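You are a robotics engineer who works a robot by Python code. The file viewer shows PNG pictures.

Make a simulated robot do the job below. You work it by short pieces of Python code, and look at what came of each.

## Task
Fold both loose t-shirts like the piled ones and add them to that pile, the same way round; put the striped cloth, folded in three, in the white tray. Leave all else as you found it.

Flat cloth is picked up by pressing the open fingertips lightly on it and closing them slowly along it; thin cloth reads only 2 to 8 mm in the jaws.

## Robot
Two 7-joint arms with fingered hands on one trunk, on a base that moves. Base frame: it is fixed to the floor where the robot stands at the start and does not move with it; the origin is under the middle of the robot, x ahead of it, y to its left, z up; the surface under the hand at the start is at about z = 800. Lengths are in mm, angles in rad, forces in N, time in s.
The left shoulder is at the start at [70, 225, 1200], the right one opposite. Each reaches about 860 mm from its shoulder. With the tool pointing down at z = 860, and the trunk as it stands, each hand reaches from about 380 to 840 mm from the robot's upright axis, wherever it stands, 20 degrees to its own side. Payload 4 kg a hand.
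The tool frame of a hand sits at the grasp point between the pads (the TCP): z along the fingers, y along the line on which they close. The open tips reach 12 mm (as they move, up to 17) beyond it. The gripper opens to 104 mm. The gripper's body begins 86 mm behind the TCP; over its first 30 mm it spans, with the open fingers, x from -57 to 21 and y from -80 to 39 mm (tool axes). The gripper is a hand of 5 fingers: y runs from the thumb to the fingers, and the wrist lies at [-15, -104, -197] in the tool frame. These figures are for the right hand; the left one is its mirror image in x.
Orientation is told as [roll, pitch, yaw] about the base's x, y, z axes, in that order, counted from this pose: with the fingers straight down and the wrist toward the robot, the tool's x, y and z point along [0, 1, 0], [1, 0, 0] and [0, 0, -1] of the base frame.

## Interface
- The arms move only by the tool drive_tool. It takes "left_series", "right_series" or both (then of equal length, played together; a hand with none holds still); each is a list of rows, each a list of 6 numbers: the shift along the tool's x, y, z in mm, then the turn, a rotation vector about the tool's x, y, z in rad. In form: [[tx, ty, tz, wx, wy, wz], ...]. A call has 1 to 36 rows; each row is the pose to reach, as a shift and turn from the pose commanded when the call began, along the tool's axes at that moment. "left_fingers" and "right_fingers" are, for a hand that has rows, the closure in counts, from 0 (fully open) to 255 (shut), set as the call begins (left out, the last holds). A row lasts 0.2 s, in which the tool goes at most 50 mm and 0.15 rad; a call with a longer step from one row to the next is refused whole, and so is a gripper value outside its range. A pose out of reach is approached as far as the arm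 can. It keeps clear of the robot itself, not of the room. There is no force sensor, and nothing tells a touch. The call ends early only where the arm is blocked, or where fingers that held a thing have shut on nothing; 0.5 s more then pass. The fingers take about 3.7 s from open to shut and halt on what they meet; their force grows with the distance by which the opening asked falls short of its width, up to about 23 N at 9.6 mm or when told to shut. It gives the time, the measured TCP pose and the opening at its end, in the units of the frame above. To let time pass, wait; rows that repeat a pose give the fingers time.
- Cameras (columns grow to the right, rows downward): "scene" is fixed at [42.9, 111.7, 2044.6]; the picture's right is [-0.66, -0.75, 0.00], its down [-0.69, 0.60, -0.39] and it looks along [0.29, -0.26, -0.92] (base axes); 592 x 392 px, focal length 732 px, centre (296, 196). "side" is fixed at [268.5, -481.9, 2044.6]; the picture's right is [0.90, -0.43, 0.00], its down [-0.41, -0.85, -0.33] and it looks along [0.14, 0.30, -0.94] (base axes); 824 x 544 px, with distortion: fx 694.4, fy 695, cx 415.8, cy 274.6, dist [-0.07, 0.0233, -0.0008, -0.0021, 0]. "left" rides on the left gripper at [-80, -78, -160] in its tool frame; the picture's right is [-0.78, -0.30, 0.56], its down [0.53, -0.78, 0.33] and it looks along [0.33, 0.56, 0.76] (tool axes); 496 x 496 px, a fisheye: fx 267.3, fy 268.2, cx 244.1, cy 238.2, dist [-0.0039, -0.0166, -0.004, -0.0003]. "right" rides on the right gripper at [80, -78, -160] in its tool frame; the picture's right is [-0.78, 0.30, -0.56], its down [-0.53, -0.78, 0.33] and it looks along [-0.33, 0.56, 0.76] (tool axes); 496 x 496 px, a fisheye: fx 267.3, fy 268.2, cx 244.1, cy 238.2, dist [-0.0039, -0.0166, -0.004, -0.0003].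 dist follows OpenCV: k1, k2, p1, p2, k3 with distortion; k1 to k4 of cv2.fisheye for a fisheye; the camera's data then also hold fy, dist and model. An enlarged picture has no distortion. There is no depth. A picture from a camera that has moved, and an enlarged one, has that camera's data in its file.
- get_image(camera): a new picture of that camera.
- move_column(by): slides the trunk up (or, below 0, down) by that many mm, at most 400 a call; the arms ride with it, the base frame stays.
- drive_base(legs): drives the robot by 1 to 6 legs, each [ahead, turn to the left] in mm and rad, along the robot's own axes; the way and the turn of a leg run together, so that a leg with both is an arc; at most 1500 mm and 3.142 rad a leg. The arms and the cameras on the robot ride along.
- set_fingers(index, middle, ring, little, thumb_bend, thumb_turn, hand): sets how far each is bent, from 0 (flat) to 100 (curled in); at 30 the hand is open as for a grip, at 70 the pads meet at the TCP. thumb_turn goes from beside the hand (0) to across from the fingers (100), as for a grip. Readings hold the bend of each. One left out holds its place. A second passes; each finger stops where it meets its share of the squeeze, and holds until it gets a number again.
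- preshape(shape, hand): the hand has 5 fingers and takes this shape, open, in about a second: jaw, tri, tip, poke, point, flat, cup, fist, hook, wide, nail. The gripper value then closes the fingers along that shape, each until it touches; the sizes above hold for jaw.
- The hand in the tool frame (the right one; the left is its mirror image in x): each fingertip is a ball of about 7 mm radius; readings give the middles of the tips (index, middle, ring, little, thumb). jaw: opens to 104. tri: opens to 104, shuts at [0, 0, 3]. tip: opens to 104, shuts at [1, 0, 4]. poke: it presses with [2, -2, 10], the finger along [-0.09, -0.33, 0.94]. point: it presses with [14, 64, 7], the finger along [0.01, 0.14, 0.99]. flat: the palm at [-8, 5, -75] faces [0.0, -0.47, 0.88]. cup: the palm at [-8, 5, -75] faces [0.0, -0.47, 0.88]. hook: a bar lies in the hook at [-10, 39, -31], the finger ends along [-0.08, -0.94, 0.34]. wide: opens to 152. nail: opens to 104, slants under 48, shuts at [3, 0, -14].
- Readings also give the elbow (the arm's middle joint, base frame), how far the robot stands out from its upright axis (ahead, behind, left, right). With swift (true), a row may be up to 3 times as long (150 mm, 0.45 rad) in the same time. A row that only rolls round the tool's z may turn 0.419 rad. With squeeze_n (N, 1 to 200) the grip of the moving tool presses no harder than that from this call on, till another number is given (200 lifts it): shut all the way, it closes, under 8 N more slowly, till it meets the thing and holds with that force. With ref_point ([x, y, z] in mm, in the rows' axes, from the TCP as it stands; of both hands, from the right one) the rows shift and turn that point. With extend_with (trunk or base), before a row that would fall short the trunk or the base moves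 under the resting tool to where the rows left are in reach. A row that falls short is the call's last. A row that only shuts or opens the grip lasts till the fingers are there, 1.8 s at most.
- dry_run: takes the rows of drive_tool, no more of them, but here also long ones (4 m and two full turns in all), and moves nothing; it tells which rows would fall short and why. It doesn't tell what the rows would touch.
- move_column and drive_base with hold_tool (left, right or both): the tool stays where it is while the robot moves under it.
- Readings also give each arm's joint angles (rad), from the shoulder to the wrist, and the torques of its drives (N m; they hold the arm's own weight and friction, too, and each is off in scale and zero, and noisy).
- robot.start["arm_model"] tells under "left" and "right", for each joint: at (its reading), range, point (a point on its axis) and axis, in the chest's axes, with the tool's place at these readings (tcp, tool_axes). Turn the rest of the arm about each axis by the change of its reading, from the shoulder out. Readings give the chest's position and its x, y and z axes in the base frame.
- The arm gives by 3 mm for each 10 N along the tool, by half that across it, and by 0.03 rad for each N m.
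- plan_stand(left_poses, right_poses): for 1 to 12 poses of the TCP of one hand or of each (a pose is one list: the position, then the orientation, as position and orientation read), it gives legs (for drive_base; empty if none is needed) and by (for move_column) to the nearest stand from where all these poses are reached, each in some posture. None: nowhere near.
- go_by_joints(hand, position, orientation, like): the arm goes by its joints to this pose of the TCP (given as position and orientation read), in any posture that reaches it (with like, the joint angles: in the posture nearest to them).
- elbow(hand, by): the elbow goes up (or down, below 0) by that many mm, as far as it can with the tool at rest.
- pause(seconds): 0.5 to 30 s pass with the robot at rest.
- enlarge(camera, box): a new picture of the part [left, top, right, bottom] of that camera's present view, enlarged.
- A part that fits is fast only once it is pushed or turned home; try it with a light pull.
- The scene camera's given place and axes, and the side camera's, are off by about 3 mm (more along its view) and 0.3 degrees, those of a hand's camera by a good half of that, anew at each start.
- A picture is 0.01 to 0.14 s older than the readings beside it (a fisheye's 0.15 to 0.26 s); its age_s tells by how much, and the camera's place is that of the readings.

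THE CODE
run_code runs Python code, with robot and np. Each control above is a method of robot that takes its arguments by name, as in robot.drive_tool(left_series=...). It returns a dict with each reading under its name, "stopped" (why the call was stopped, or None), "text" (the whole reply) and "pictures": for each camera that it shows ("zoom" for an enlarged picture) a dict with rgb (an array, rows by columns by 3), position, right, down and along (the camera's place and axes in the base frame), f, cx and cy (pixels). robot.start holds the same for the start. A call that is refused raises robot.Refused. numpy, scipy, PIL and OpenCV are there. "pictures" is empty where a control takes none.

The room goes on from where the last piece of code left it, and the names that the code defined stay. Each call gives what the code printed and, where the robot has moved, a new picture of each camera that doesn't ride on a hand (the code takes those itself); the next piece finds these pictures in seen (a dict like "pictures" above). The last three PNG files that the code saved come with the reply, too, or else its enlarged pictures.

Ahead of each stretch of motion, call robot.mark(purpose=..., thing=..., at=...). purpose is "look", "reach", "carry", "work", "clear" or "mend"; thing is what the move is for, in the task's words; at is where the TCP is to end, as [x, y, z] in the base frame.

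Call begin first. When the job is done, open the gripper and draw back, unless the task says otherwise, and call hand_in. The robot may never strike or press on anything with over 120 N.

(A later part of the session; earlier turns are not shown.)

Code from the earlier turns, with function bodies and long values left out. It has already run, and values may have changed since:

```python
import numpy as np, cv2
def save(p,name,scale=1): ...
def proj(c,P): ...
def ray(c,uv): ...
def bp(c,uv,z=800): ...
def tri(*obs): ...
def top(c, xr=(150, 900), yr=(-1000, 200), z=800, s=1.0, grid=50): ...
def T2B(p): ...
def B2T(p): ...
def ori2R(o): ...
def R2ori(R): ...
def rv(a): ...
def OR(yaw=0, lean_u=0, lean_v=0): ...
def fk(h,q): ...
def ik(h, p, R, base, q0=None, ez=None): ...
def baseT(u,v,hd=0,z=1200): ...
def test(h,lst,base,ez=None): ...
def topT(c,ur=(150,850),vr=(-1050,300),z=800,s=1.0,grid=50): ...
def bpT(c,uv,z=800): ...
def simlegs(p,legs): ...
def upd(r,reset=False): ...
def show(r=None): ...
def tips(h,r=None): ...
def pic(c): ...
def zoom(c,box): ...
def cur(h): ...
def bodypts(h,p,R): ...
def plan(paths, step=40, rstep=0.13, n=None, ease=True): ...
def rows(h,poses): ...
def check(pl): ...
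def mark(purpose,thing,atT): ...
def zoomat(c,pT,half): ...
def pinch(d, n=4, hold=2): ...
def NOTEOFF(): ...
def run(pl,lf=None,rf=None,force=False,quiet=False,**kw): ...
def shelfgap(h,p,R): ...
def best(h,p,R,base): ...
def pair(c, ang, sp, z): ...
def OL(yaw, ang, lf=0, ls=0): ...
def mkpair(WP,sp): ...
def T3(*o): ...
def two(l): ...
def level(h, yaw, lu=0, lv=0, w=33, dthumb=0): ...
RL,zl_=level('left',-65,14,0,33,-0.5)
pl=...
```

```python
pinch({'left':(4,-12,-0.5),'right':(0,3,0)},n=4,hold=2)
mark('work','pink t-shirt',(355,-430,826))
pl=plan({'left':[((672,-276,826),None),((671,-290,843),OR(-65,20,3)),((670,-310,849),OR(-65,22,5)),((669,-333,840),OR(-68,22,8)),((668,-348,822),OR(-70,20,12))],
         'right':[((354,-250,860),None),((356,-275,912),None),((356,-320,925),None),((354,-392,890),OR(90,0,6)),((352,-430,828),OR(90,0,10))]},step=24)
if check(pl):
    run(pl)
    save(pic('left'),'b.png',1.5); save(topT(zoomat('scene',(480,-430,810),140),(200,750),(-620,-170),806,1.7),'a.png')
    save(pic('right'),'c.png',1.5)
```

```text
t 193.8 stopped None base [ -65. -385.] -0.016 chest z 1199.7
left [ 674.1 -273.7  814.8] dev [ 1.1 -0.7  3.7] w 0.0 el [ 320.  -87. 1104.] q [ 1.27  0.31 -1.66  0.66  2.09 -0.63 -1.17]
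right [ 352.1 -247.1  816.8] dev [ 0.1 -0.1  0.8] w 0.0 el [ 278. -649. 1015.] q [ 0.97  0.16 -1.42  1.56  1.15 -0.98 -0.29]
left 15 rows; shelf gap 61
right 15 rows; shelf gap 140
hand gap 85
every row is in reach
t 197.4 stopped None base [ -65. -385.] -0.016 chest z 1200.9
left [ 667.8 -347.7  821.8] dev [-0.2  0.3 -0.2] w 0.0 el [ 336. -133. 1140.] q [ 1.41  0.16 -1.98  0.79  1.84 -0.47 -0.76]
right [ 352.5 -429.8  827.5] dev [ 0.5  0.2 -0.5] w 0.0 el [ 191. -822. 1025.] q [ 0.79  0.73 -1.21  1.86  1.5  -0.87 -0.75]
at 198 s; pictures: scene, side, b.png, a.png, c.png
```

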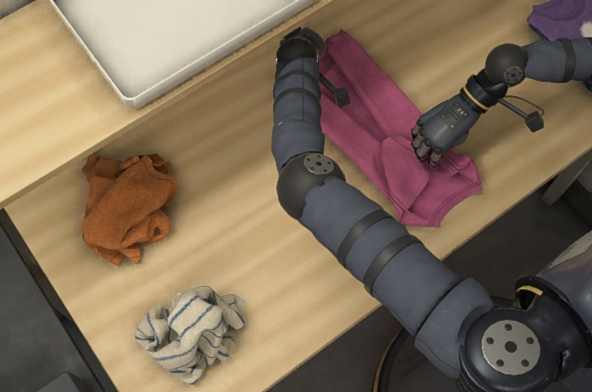

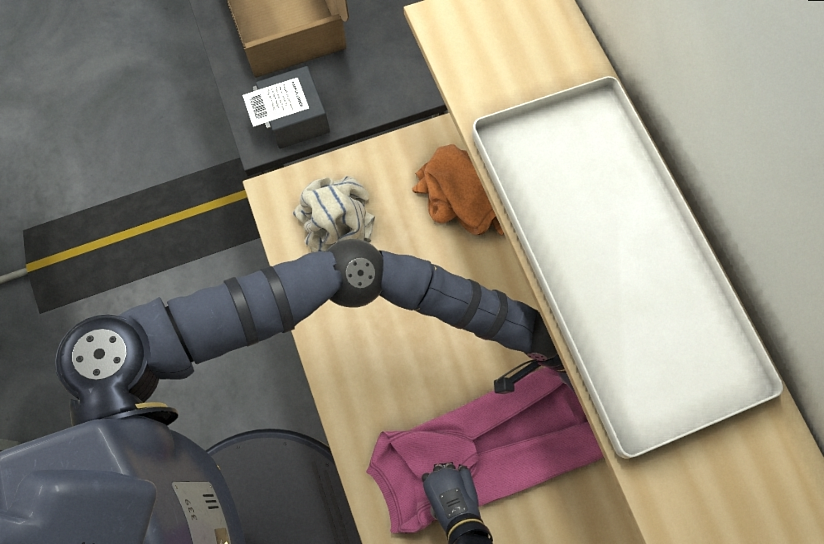

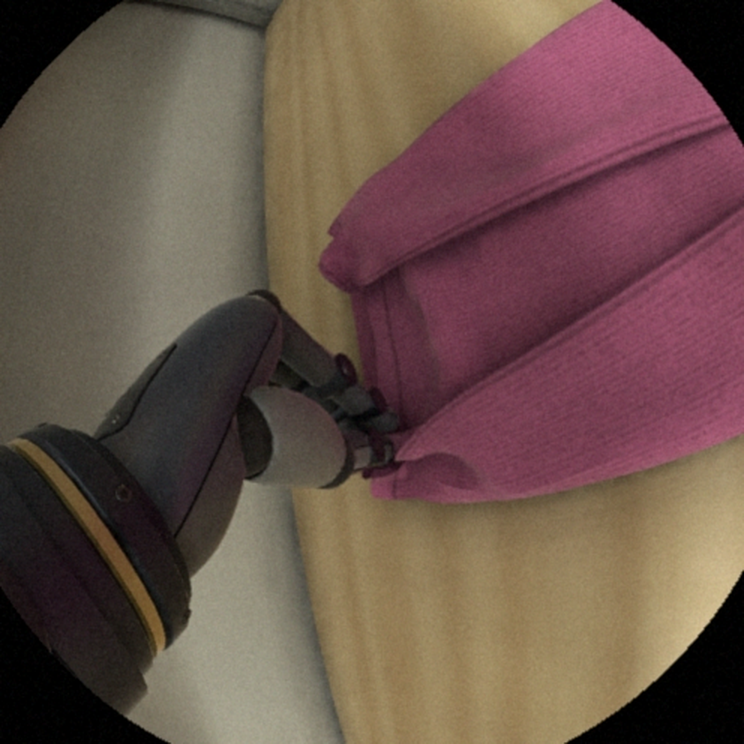

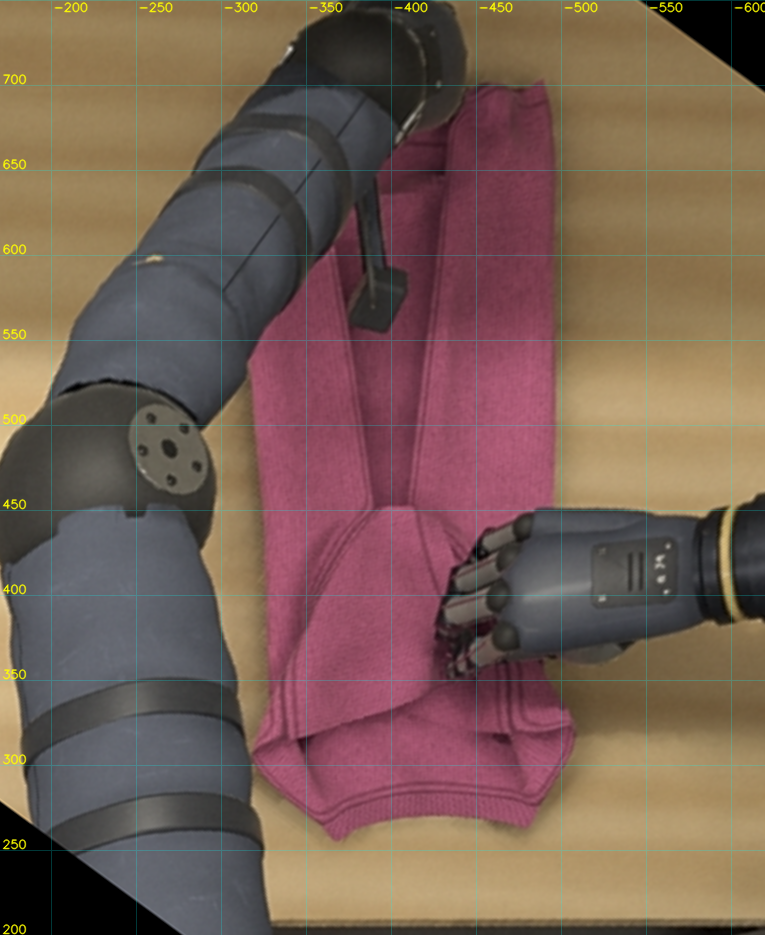

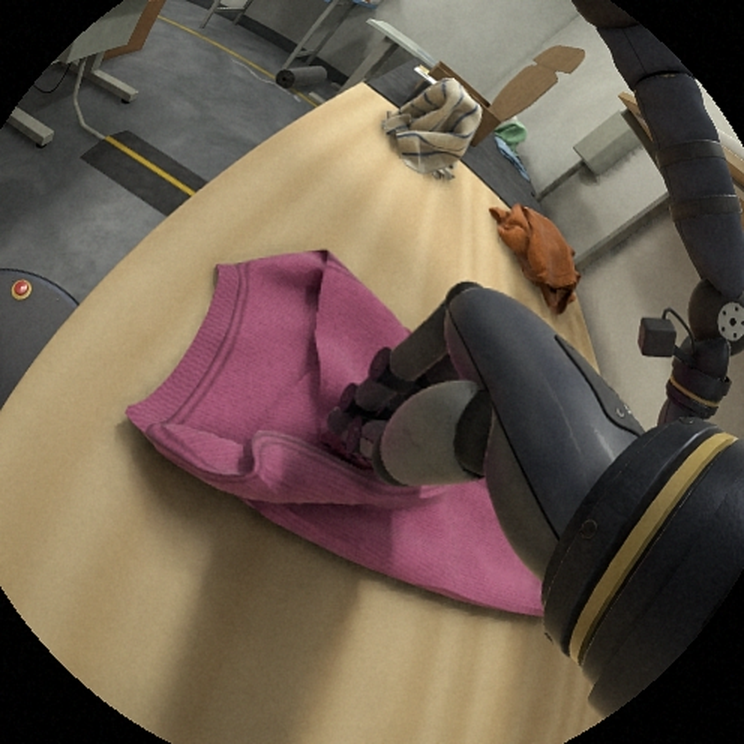

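```python
pl=plan({'right':[((366,-438,836),OR(90,0,10)),((381,-447,828),OR(90,0,10))]},step=10)
run(pl)
save(pic('right'),'c.png',1.5); save(zoomat('side',(350,-400,820),75),'a.png',1.2)
```

```text
t 199.3 stopped None base [ -65. -385.] -0.016 chest z 1200.9
left [ 668.  -347.8  821.7] dev [ 0.   0.2 -0.3] w 0.0 el [ 336. -133. 1140.] q [ 1.41  0.16 -1.98  0.79  1.84 -0.47 -0.77]
right [ 381.4 -447.4  828.1] dev [ 0.4 -0.4  0.1] w 0.0 el [ 196. -821. 1028.] q [ 0.81  0.72 -1.18  1.76  1.6  -0.92 -0.86]
at 200 s; pictures: scene, side, c.png, a.png
```

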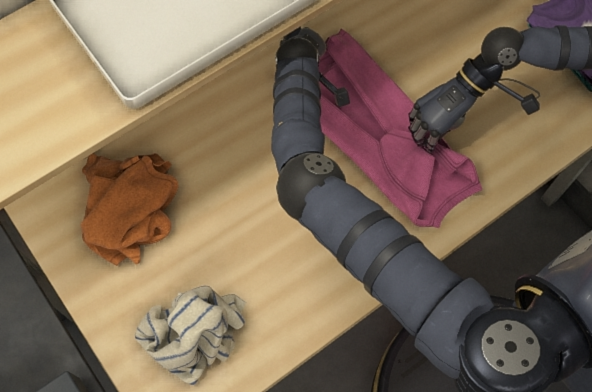

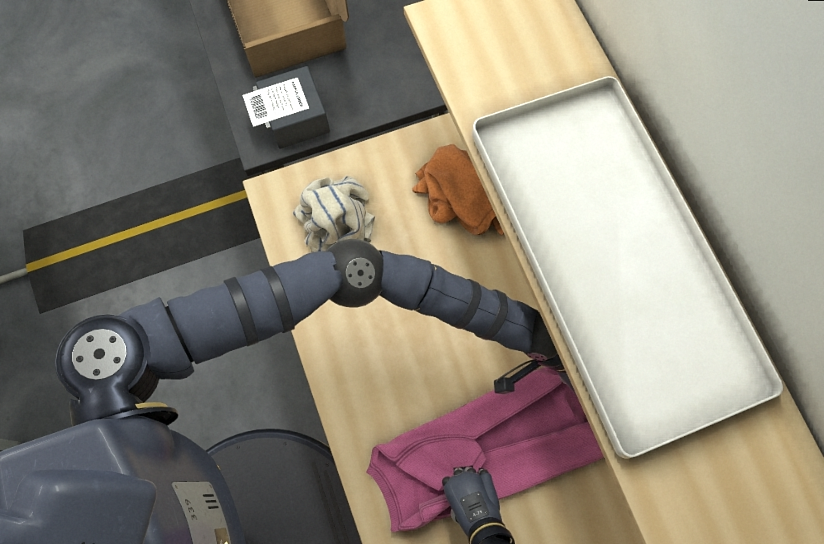

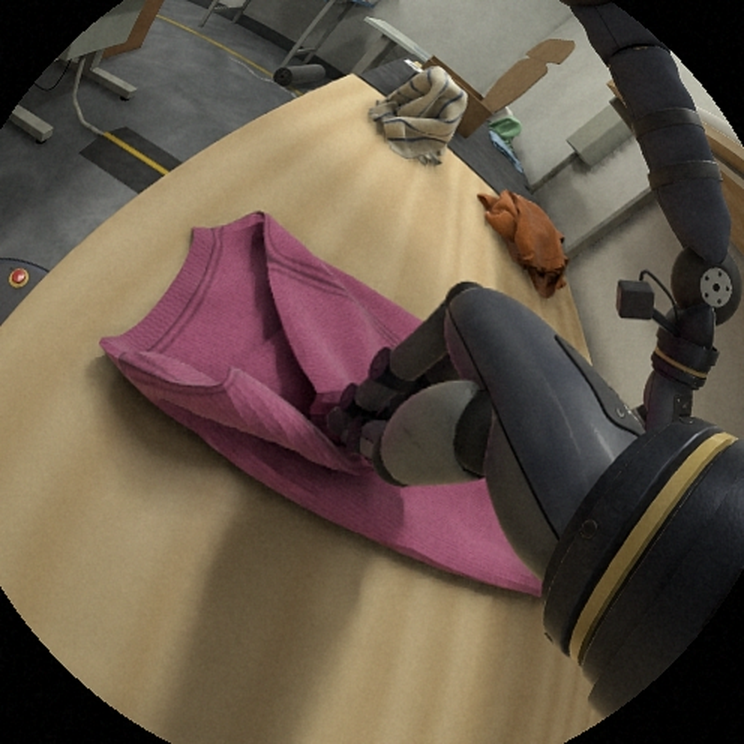

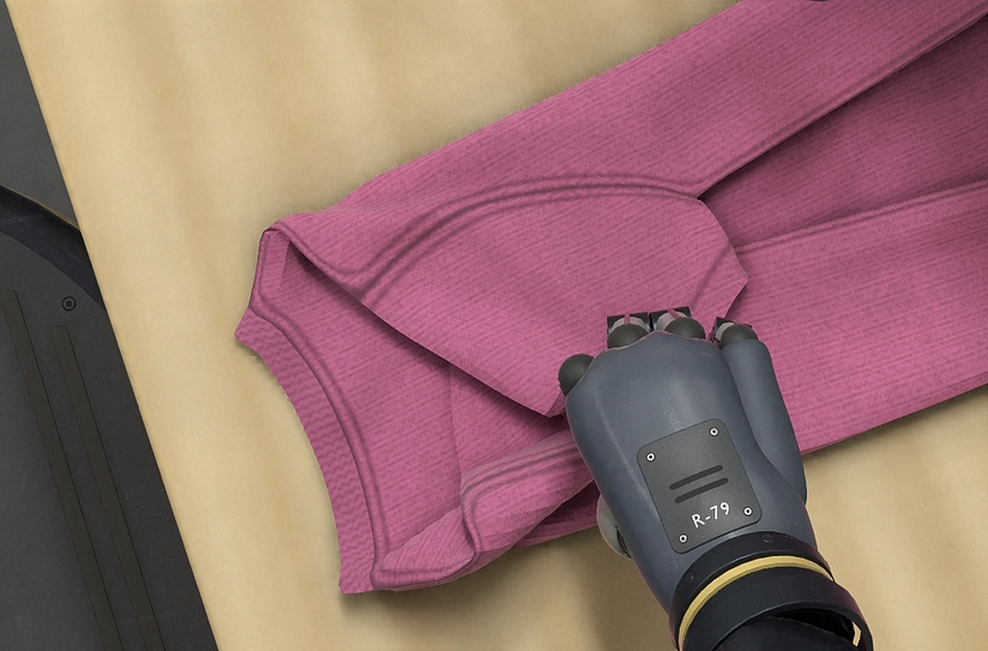

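```python
mark('clear','pink t-shirt',(330,-520,900))
pl=plan({'left':[((669,-361,824),OR(-68,18,2)),((667,-364,852),None)],'right':[((381,-445,836),OR(90,0,4)),((381,-445,880),None)]},step=5,n=8,ease=False)
run(pl,lf=170,rf=185,quiet=True)
pl=plan({'left':[((560,-300,895),OR(-55,12,0)),((400,-240,895),OR(-40,0,-3))],'right':[((360,-490,905),OR(70,0,3)),((330,-540,895),OR(50,0,5))]})
if check(pl):
    run(pl)
    save(topT(zoomat('scene',(480,-430,810),140),(200,750),(-620,-170),806,1.7),'a.png')
    save(pic('right'),'c.png',1.7); save(pic('left'),'b.png',1.7)
```

```text
left 10 rows; shelf gap 33
right 10 rows; shelf gap 132
hand gap 97
every row is in reach
t 204.5 stopped None base [ -65. -385.] -0.016 chest z 1199.5
left [ 400.4 -240.3  895.2] dev [ 0.4 -0.3  0.2] w 34.5 el [ 204.  107. 1205.] q [ 1.65  1.02 -2.06  2.17  0.88 -0.62  0.82]
right [ 330.1 -540.1  895. ] dev [ 0.1 -0.1  0. ] w 28.5 el [ 110. -910. 1099.] q [ 0.77  1.16 -1.12  2.31  1.04 -0.84  0.26]
at 204 s; pictures: scene, side, a.png, c.png, b.png
```

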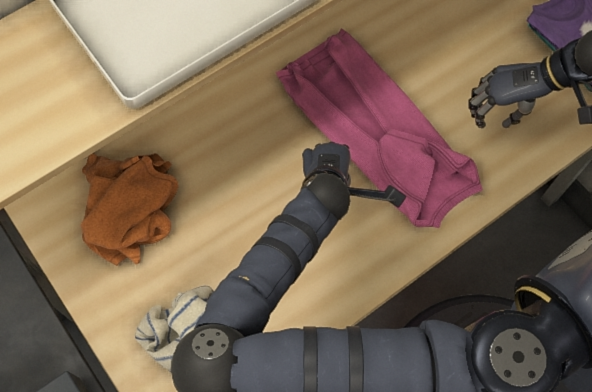

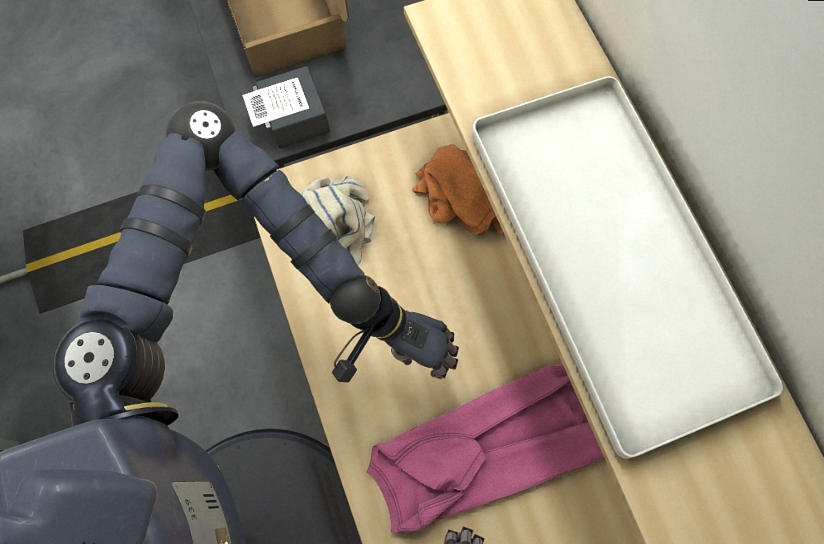

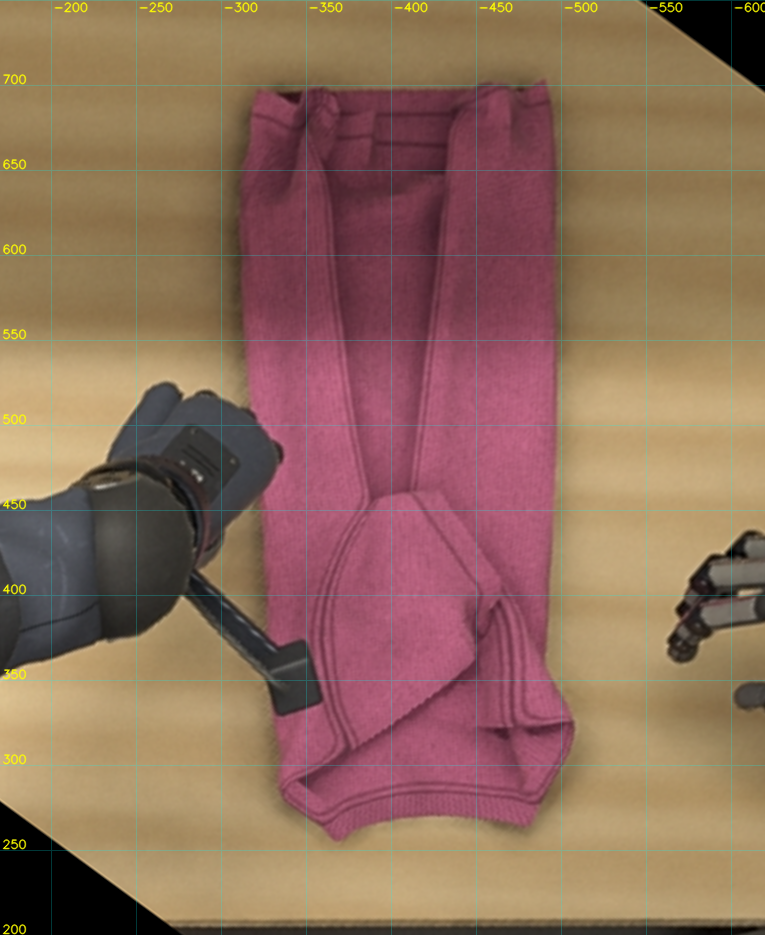

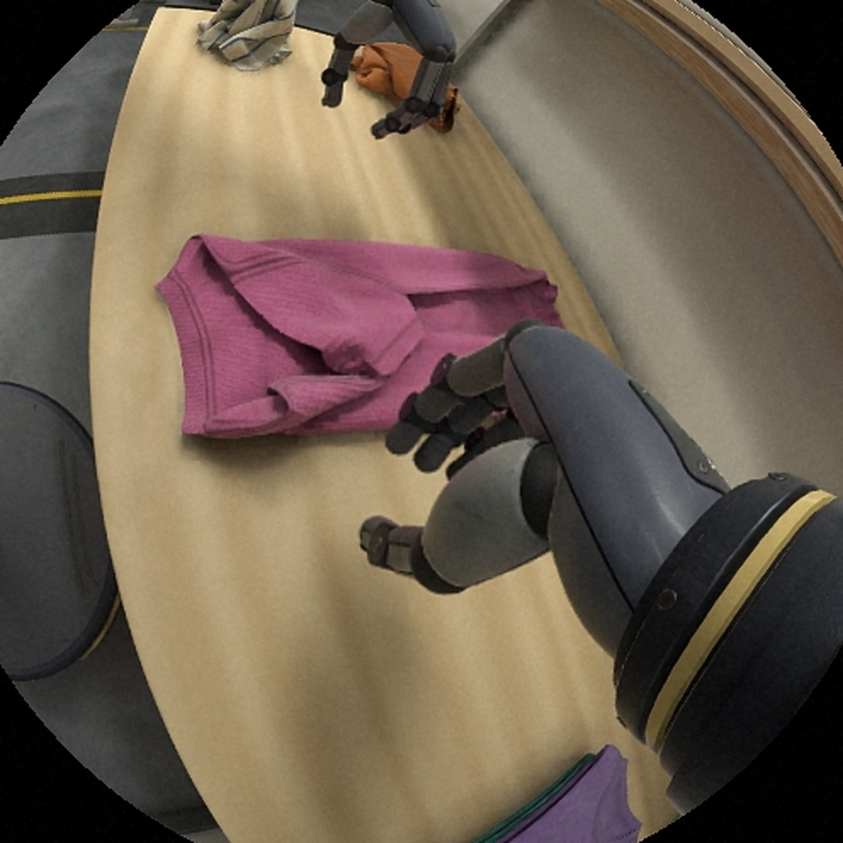

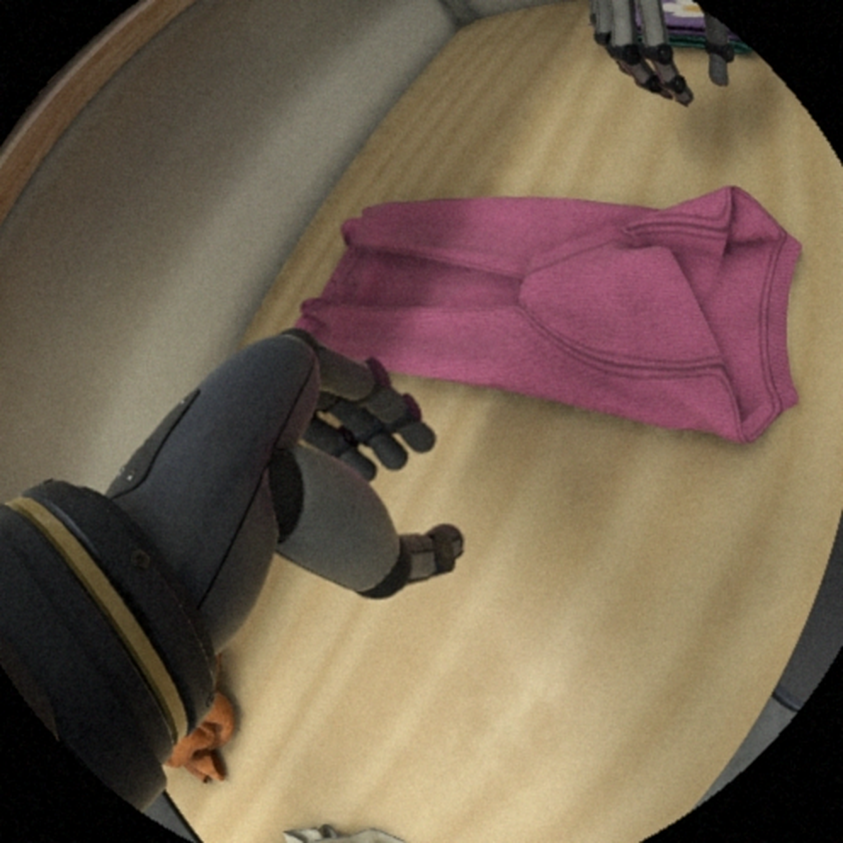

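```python
zr=zoomat('right',(310,-410,820),85); zl=zoomat('left',(310,-410,820),85); zd=zoomat('side',(320,-410,820),60)
save(zr,'a.png',1.9); save(zl,'b.png',1.9); save(topT(zd,(220,440),(-540,-290),806,3.5),'c.png')
```

```text
at 204 s; pictures: a.png, b.png, c.png
```

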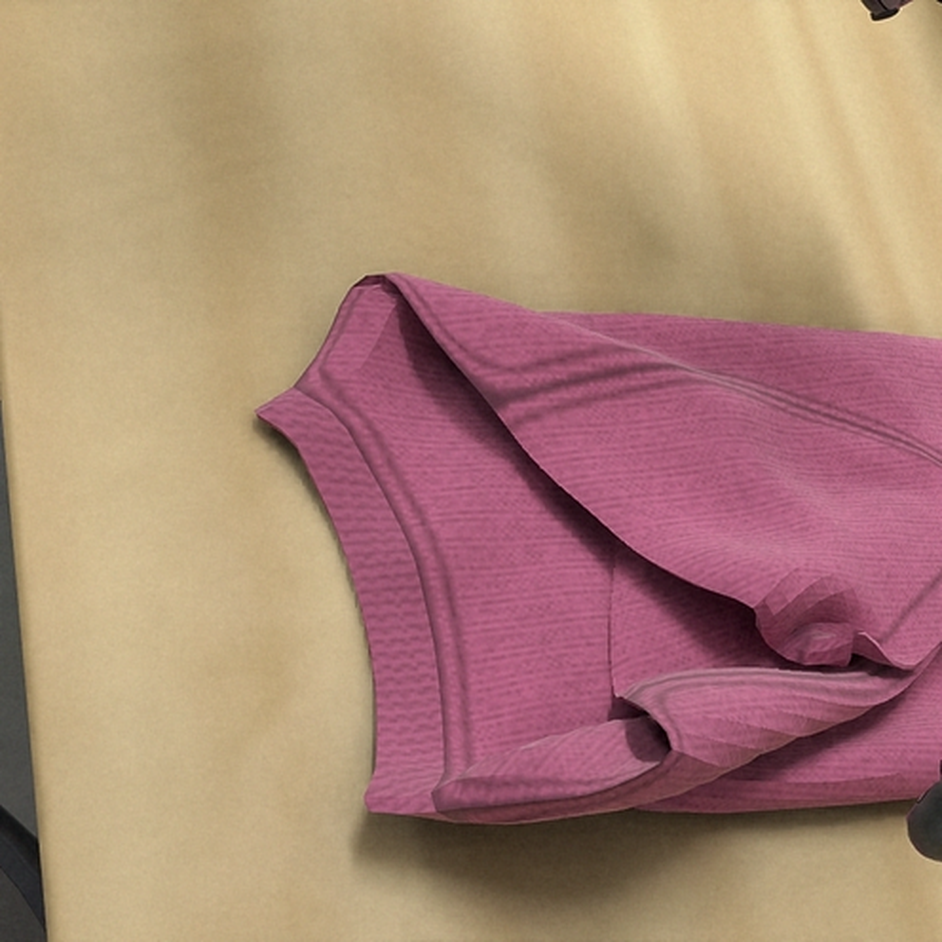

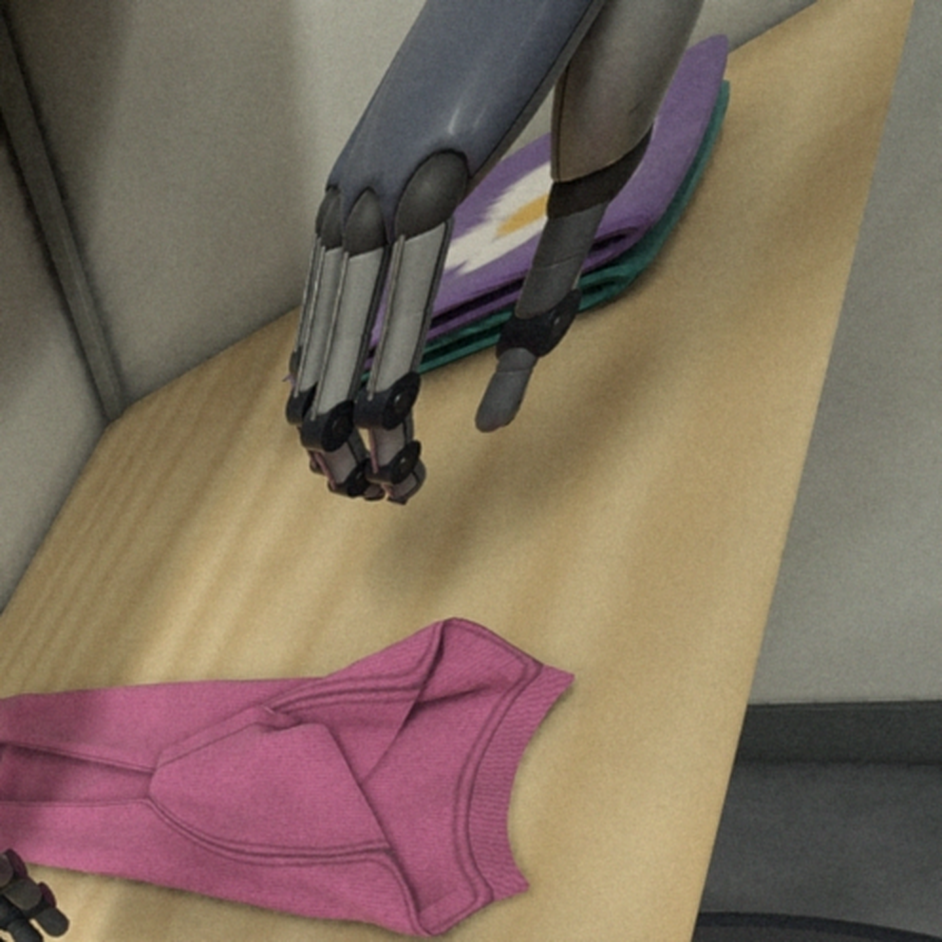

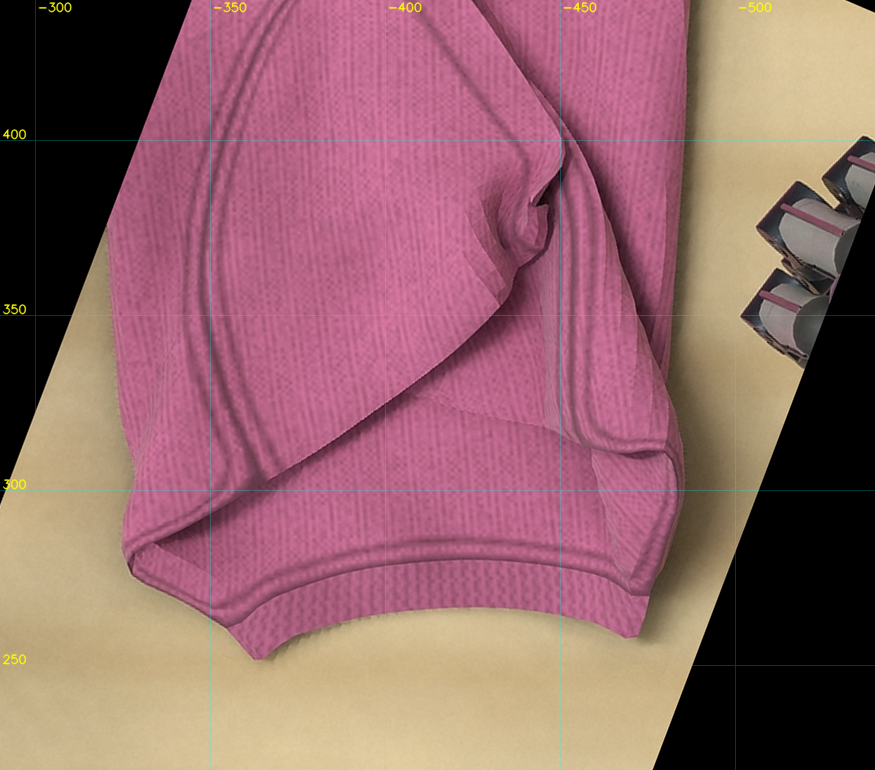

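```python
print(T3((zr,(668,752),1.9),(zl,(447,618),1.9)),T3((zr,(367,810),1.9),(zl,(574,676),1.9)),T3((zr,(378,275),1.9),(zl,(428,936),1.9)))
RL,z1_=level('left',-35,0,-6,36,-1.5); RR,z2_=level('right',35,0,6,36,-1.5); print(z1_,z2_)
mark('reach','pink t-shirt',(287,-333,812))
pl=plan({'left':[((300,-322,870),RL),((287,-333,840),RL),((287,-333,z1_-1.2),RL)],'right':[((298,-492,885),RR),((291,-491,845),RR),((283,-492,z2_-1.2),RR)]},step=18)
if check(pl):
    run(pl,lf=167,rf=167)
    for h in('left','right'): print(np.round(tips(h),1))
    save(zoom('left',[170,130,410,370]),'a.png',1.5)
    save(zoom('right',[90,130,330,370]),'b.png',1.5)
    save(topT(zoomat('side',(320,-410,820),70),(220,440),(-540,-290),806,3),'c.png')
```

```text
(array([ 310.8, -479.4,  845. ]), [3.1, 3.1]) (array([ 258.5, -472.3,  810.5]), [3.5, 3.5]) (array([ 279.7, -327.4,  813.9]), [1.8, 1.8])
813.0976702605232 813.0976702605232
left 13 rows; shelf gap 179
right 13 rows; shelf gap 225
hand gap 90
every row is in reach
t 207.6 stopped None base [ -65. -385.] -0.016 chest z 1200.2
left [ 287.6 -333.1  814.1] dev [ 0.6 -0.1  2.2] w 35.6 el [ 238.   55. 1095.] q [ 1.16  0.79 -1.98  2.33  0.13 -1.01  1.44]
right [ 283.1 -491.7  813.9] dev [0.1 0.3 2. ] w 34.6 el [  97. -876. 1023.] q [ 0.46  0.97 -1.21  2.35  0.3  -0.95  0.82]
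[[ 304.2 -351.8  812.5]
 [ 312.9 -338.9  811.7]
 [ 324.6 -326.4  813.6]
 [ 334.2 -313.6  824.1]
 [ 266.6 -318.2  808.9]]
[[ 299.5 -472.5  812.8]
 [ 310.  -485.8  810.8]
 [ 319.4 -500.7  813.3]
 [ 329.4 -511.8  825.1]
 [ 262.8 -505.9  808.2]]
at 208 s; pictures: scene, side, a.png, b.png, c.png
```

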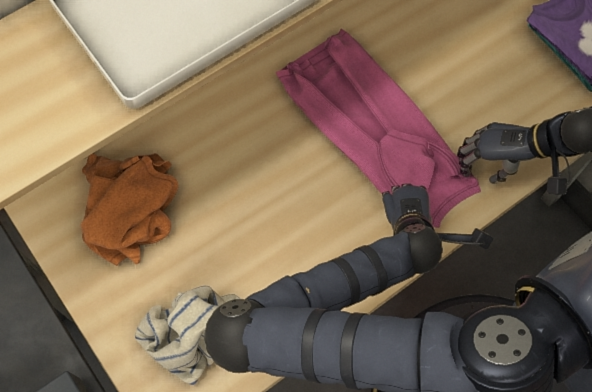

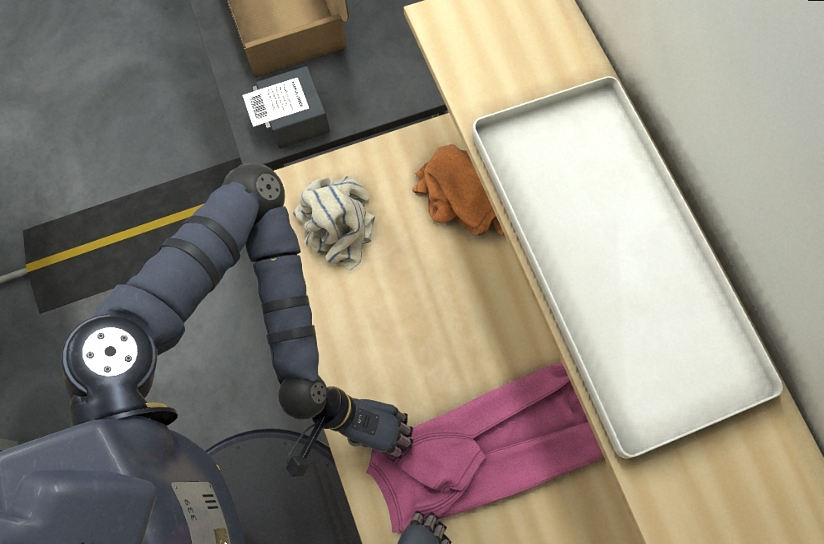

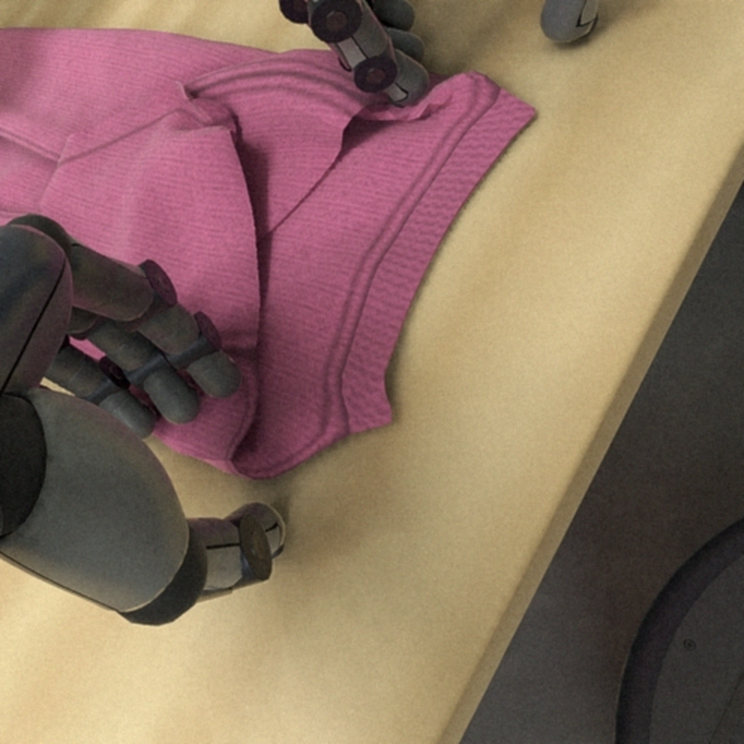

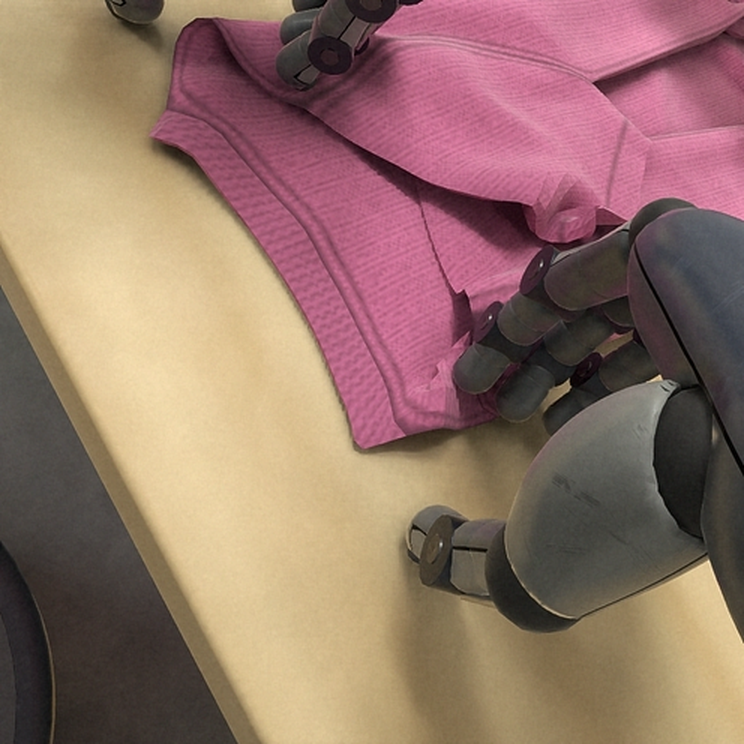

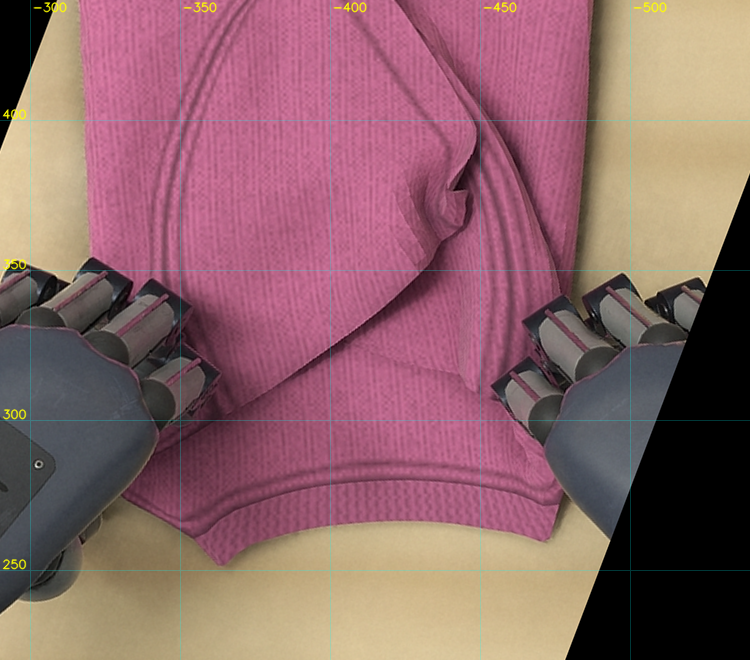

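```python
mark('work','pink t-shirt',(276,-515,815))
p,R=cur('right')
run(plan({'right':[((281,-497,814),None),((275,-516,814),None)]},n=5))
save(zoom('right',[90,130,330,370]),'b.png',1.5)
save(zoom('left',[270,110,410,250]),'a.png',1.5)
save(topT(zoomat('side',(320,-410,820),70),(220,440),(-540,-290),806,3),'c.png')
```

```text
t 209.0 stopped None base [ -65. -385.] -0.016 chest z 1200.0
left [ 287.5 -333.1  814.5] dev [ 0.5 -0.1  2.6] w 36.1 el [ 238.   55. 1095.] q [ 1.16  0.79 -1.98  2.33  0.13 -1.01  1.44]
right [ 275.1 -516.   814.2] dev [0.1 0.  0.2] w 36.1 el [  80. -894. 1045.] q [ 0.44  1.07 -1.2   2.38  0.31 -0.87  0.82]
at 209 s; pictures: scene, side, b.png, a.png, c.png
```

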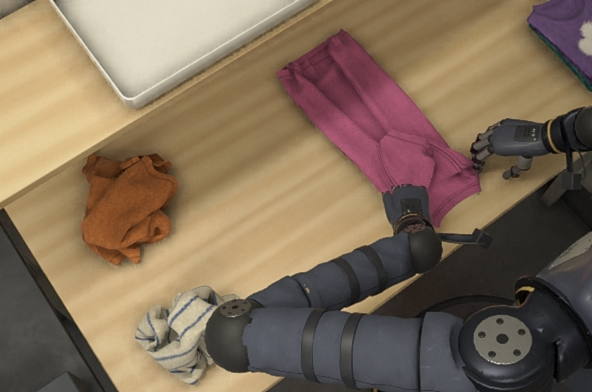

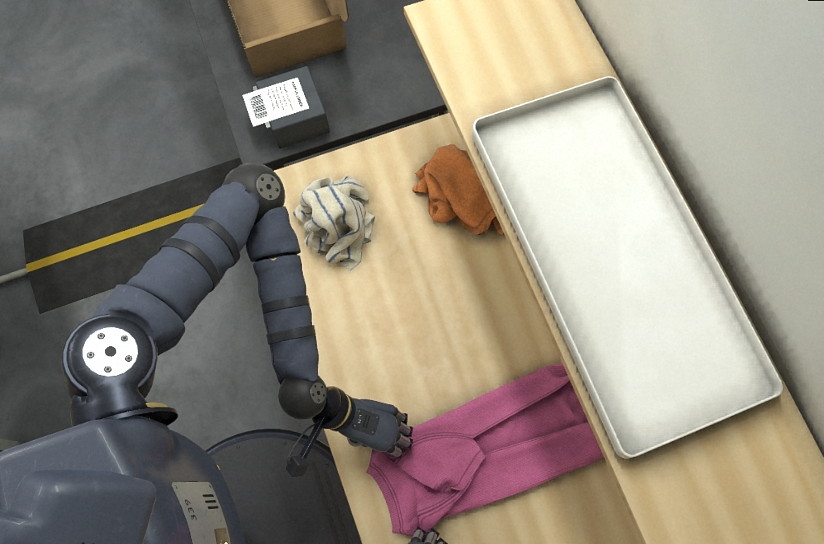

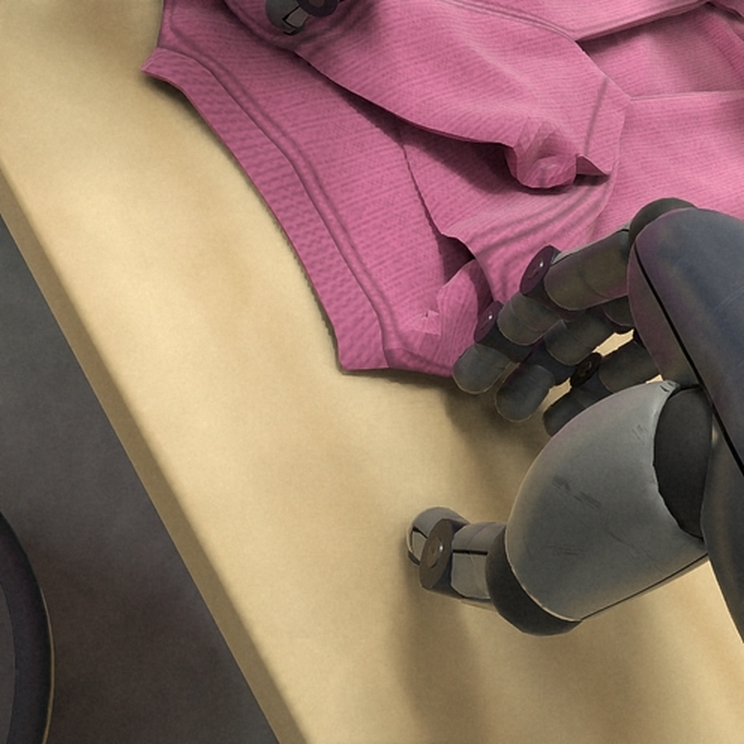

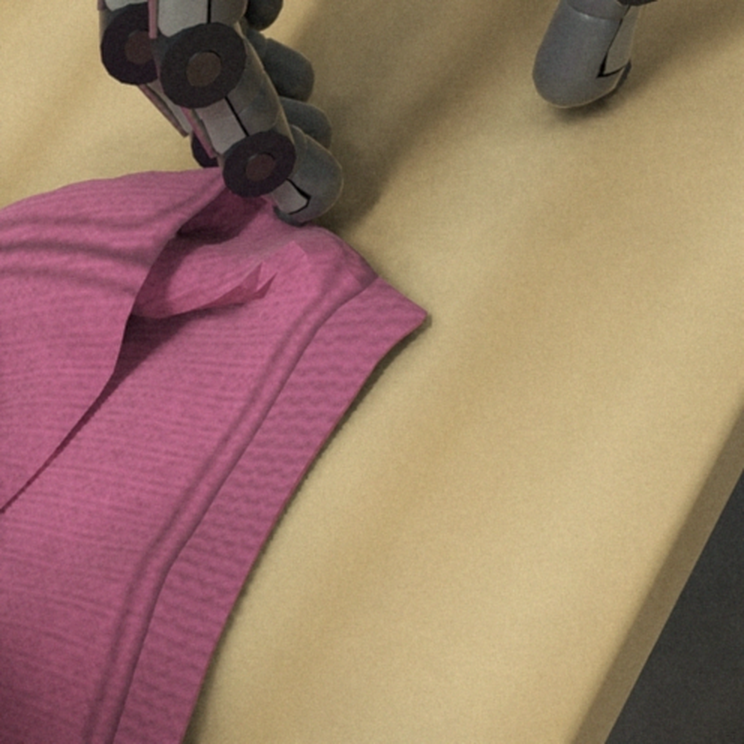

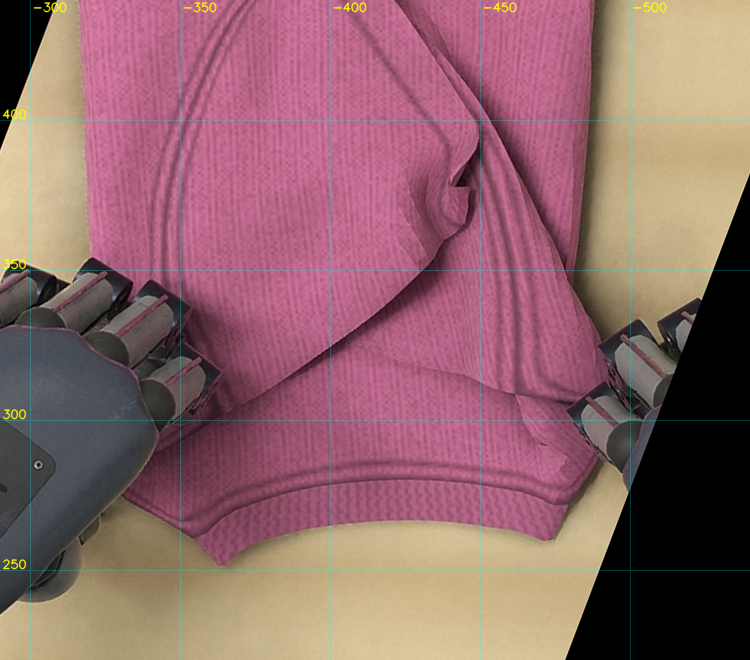

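```python
mark('reach','pink t-shirt',(295,-489,812))
run(plan({'right':[((274,-518,850),None),((292,-492,852),None),((295,-489,811.8),None)]},step=20),quiet=True)
save(zoom('right',[90,130,330,370]),'a.png',1.3)
pinch({'left':(9,-6,-1),'right':(5,3,-1)},n=4,hold=2)
save(zoom('right',[90,130,330,370]),'b.png',1.5)
save(zoom('left',[170,130,410,370]),'c.png',1.5)
```

```text
t 212.6 stopped None base [ -65. -385.] -0.016 chest z 1200.0
left [ 296.8 -339.7  814.4] dev [ 0.8 -0.7  3.5] w 0.0 el [ 245.   48. 1095.] q [ 1.17  0.76 -1.97  2.3   0.16 -1.    1.43]
right [ 301.9 -484.2  815.4] dev [1.9 1.8 4.6] w 0.1 el [ 107. -868. 1016.] q [ 0.49  0.93 -1.19  2.31  0.35 -0.95  0.79]
at 213 s; pictures: scene, side, a.png, b.png, c.png
```

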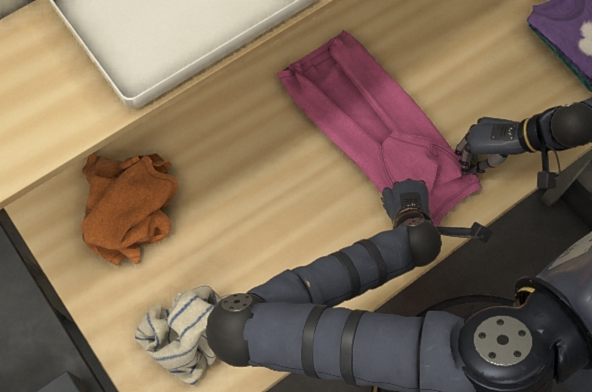

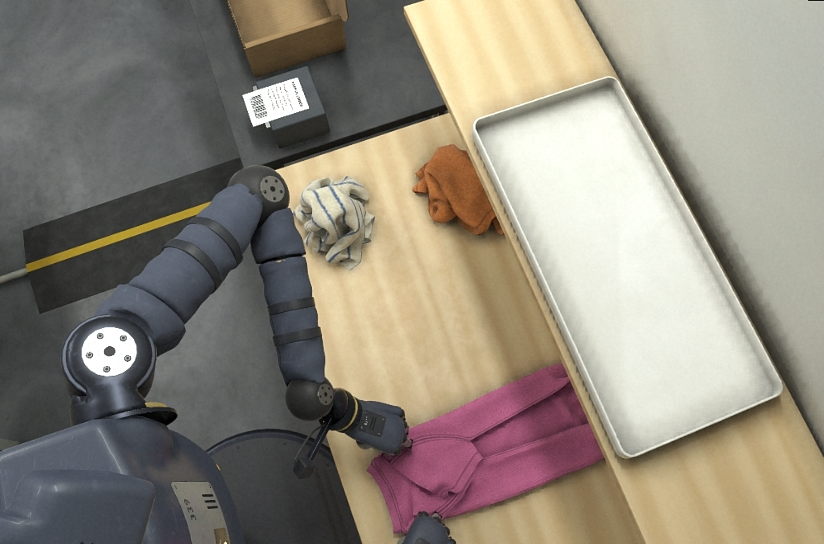

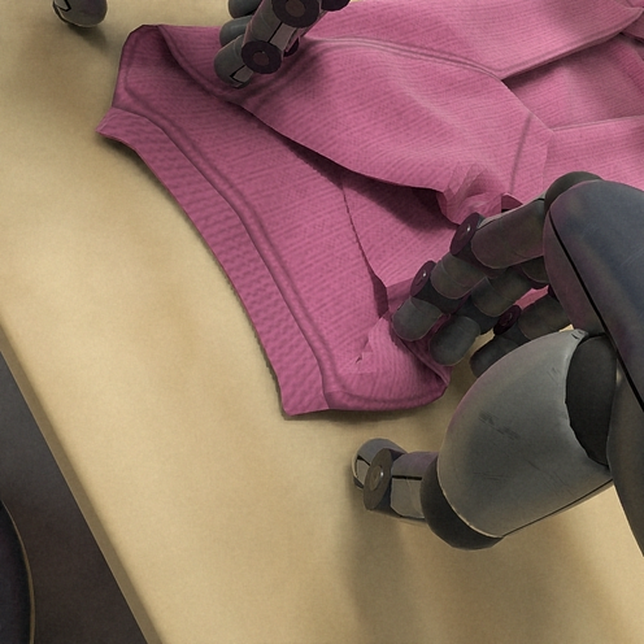

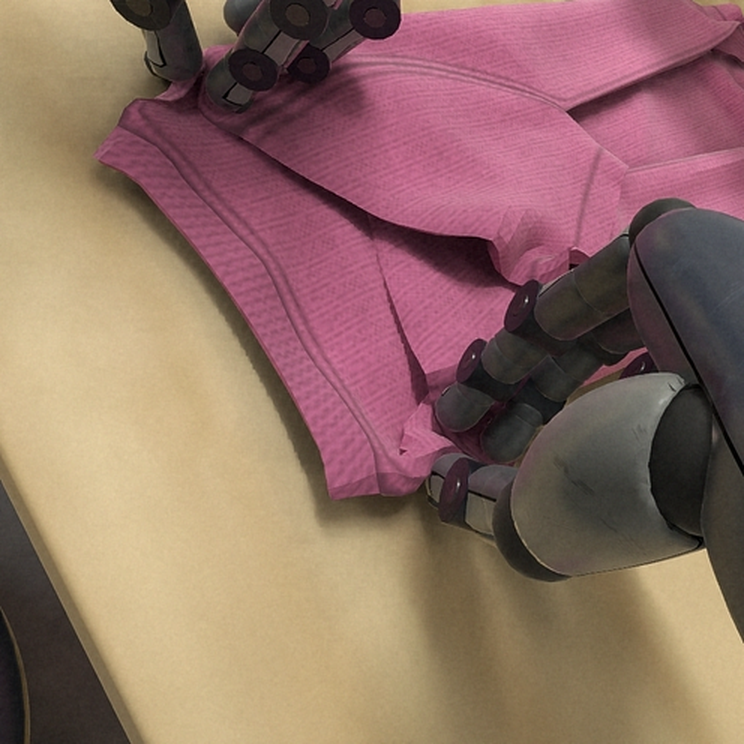

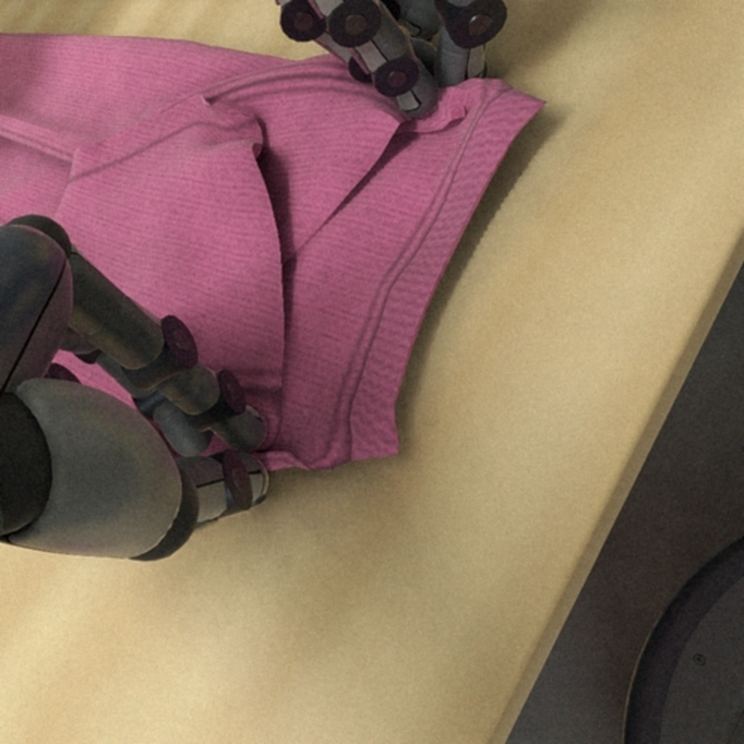

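```python
mark('work','pink t-shirt',(600,-330,830))
pl=plan({'left':[((300,-339,850),OR(-35,0,-7)),((325,-337,930),OR(-36,-2,-7)),((338,-334,1030),OR(-38,-4,-7))],
         'right':[((302,-486,850),OR(35,0,7)),((326,-484,930),OR(36,-2,7)),((338,-481,1030),OR(38,-4,7))]},step=25)
if check(pl):
    r=run(pl)
    save(pic('right'),'c.png',1.5)
    save(topT(zoomat('scene',(520,-410,810),110),(300,750),(-600,-200),805,1.8),'a.png')
    save(pic('left'),'b.png',1.5)
```

```text
left 11 rows; shelf gap 154
right 11 rows; shelf gap 154
hand gap 74
every row is in reach
t 215.8 stopped None base [ -65. -385.] -0.016 chest z 1198.9
left [ 338.1 -333.8 1030.6] dev [0.1 0.2 0.6] w 0.0 el [ 239.   73. 1252.] q [ 1.82  0.87 -1.75  2.38  1.19 -0.96  1.08]
right [ 338.7 -480.9 1030.7] dev [0.7 0.1 0.7] w 0.0 el [ 205. -858. 1102.] q [ 1.07  0.87 -0.92  2.38  1.19 -1.38  0.73]
at 216 s; pictures: scene, side, c.png, a.png, b.png
```

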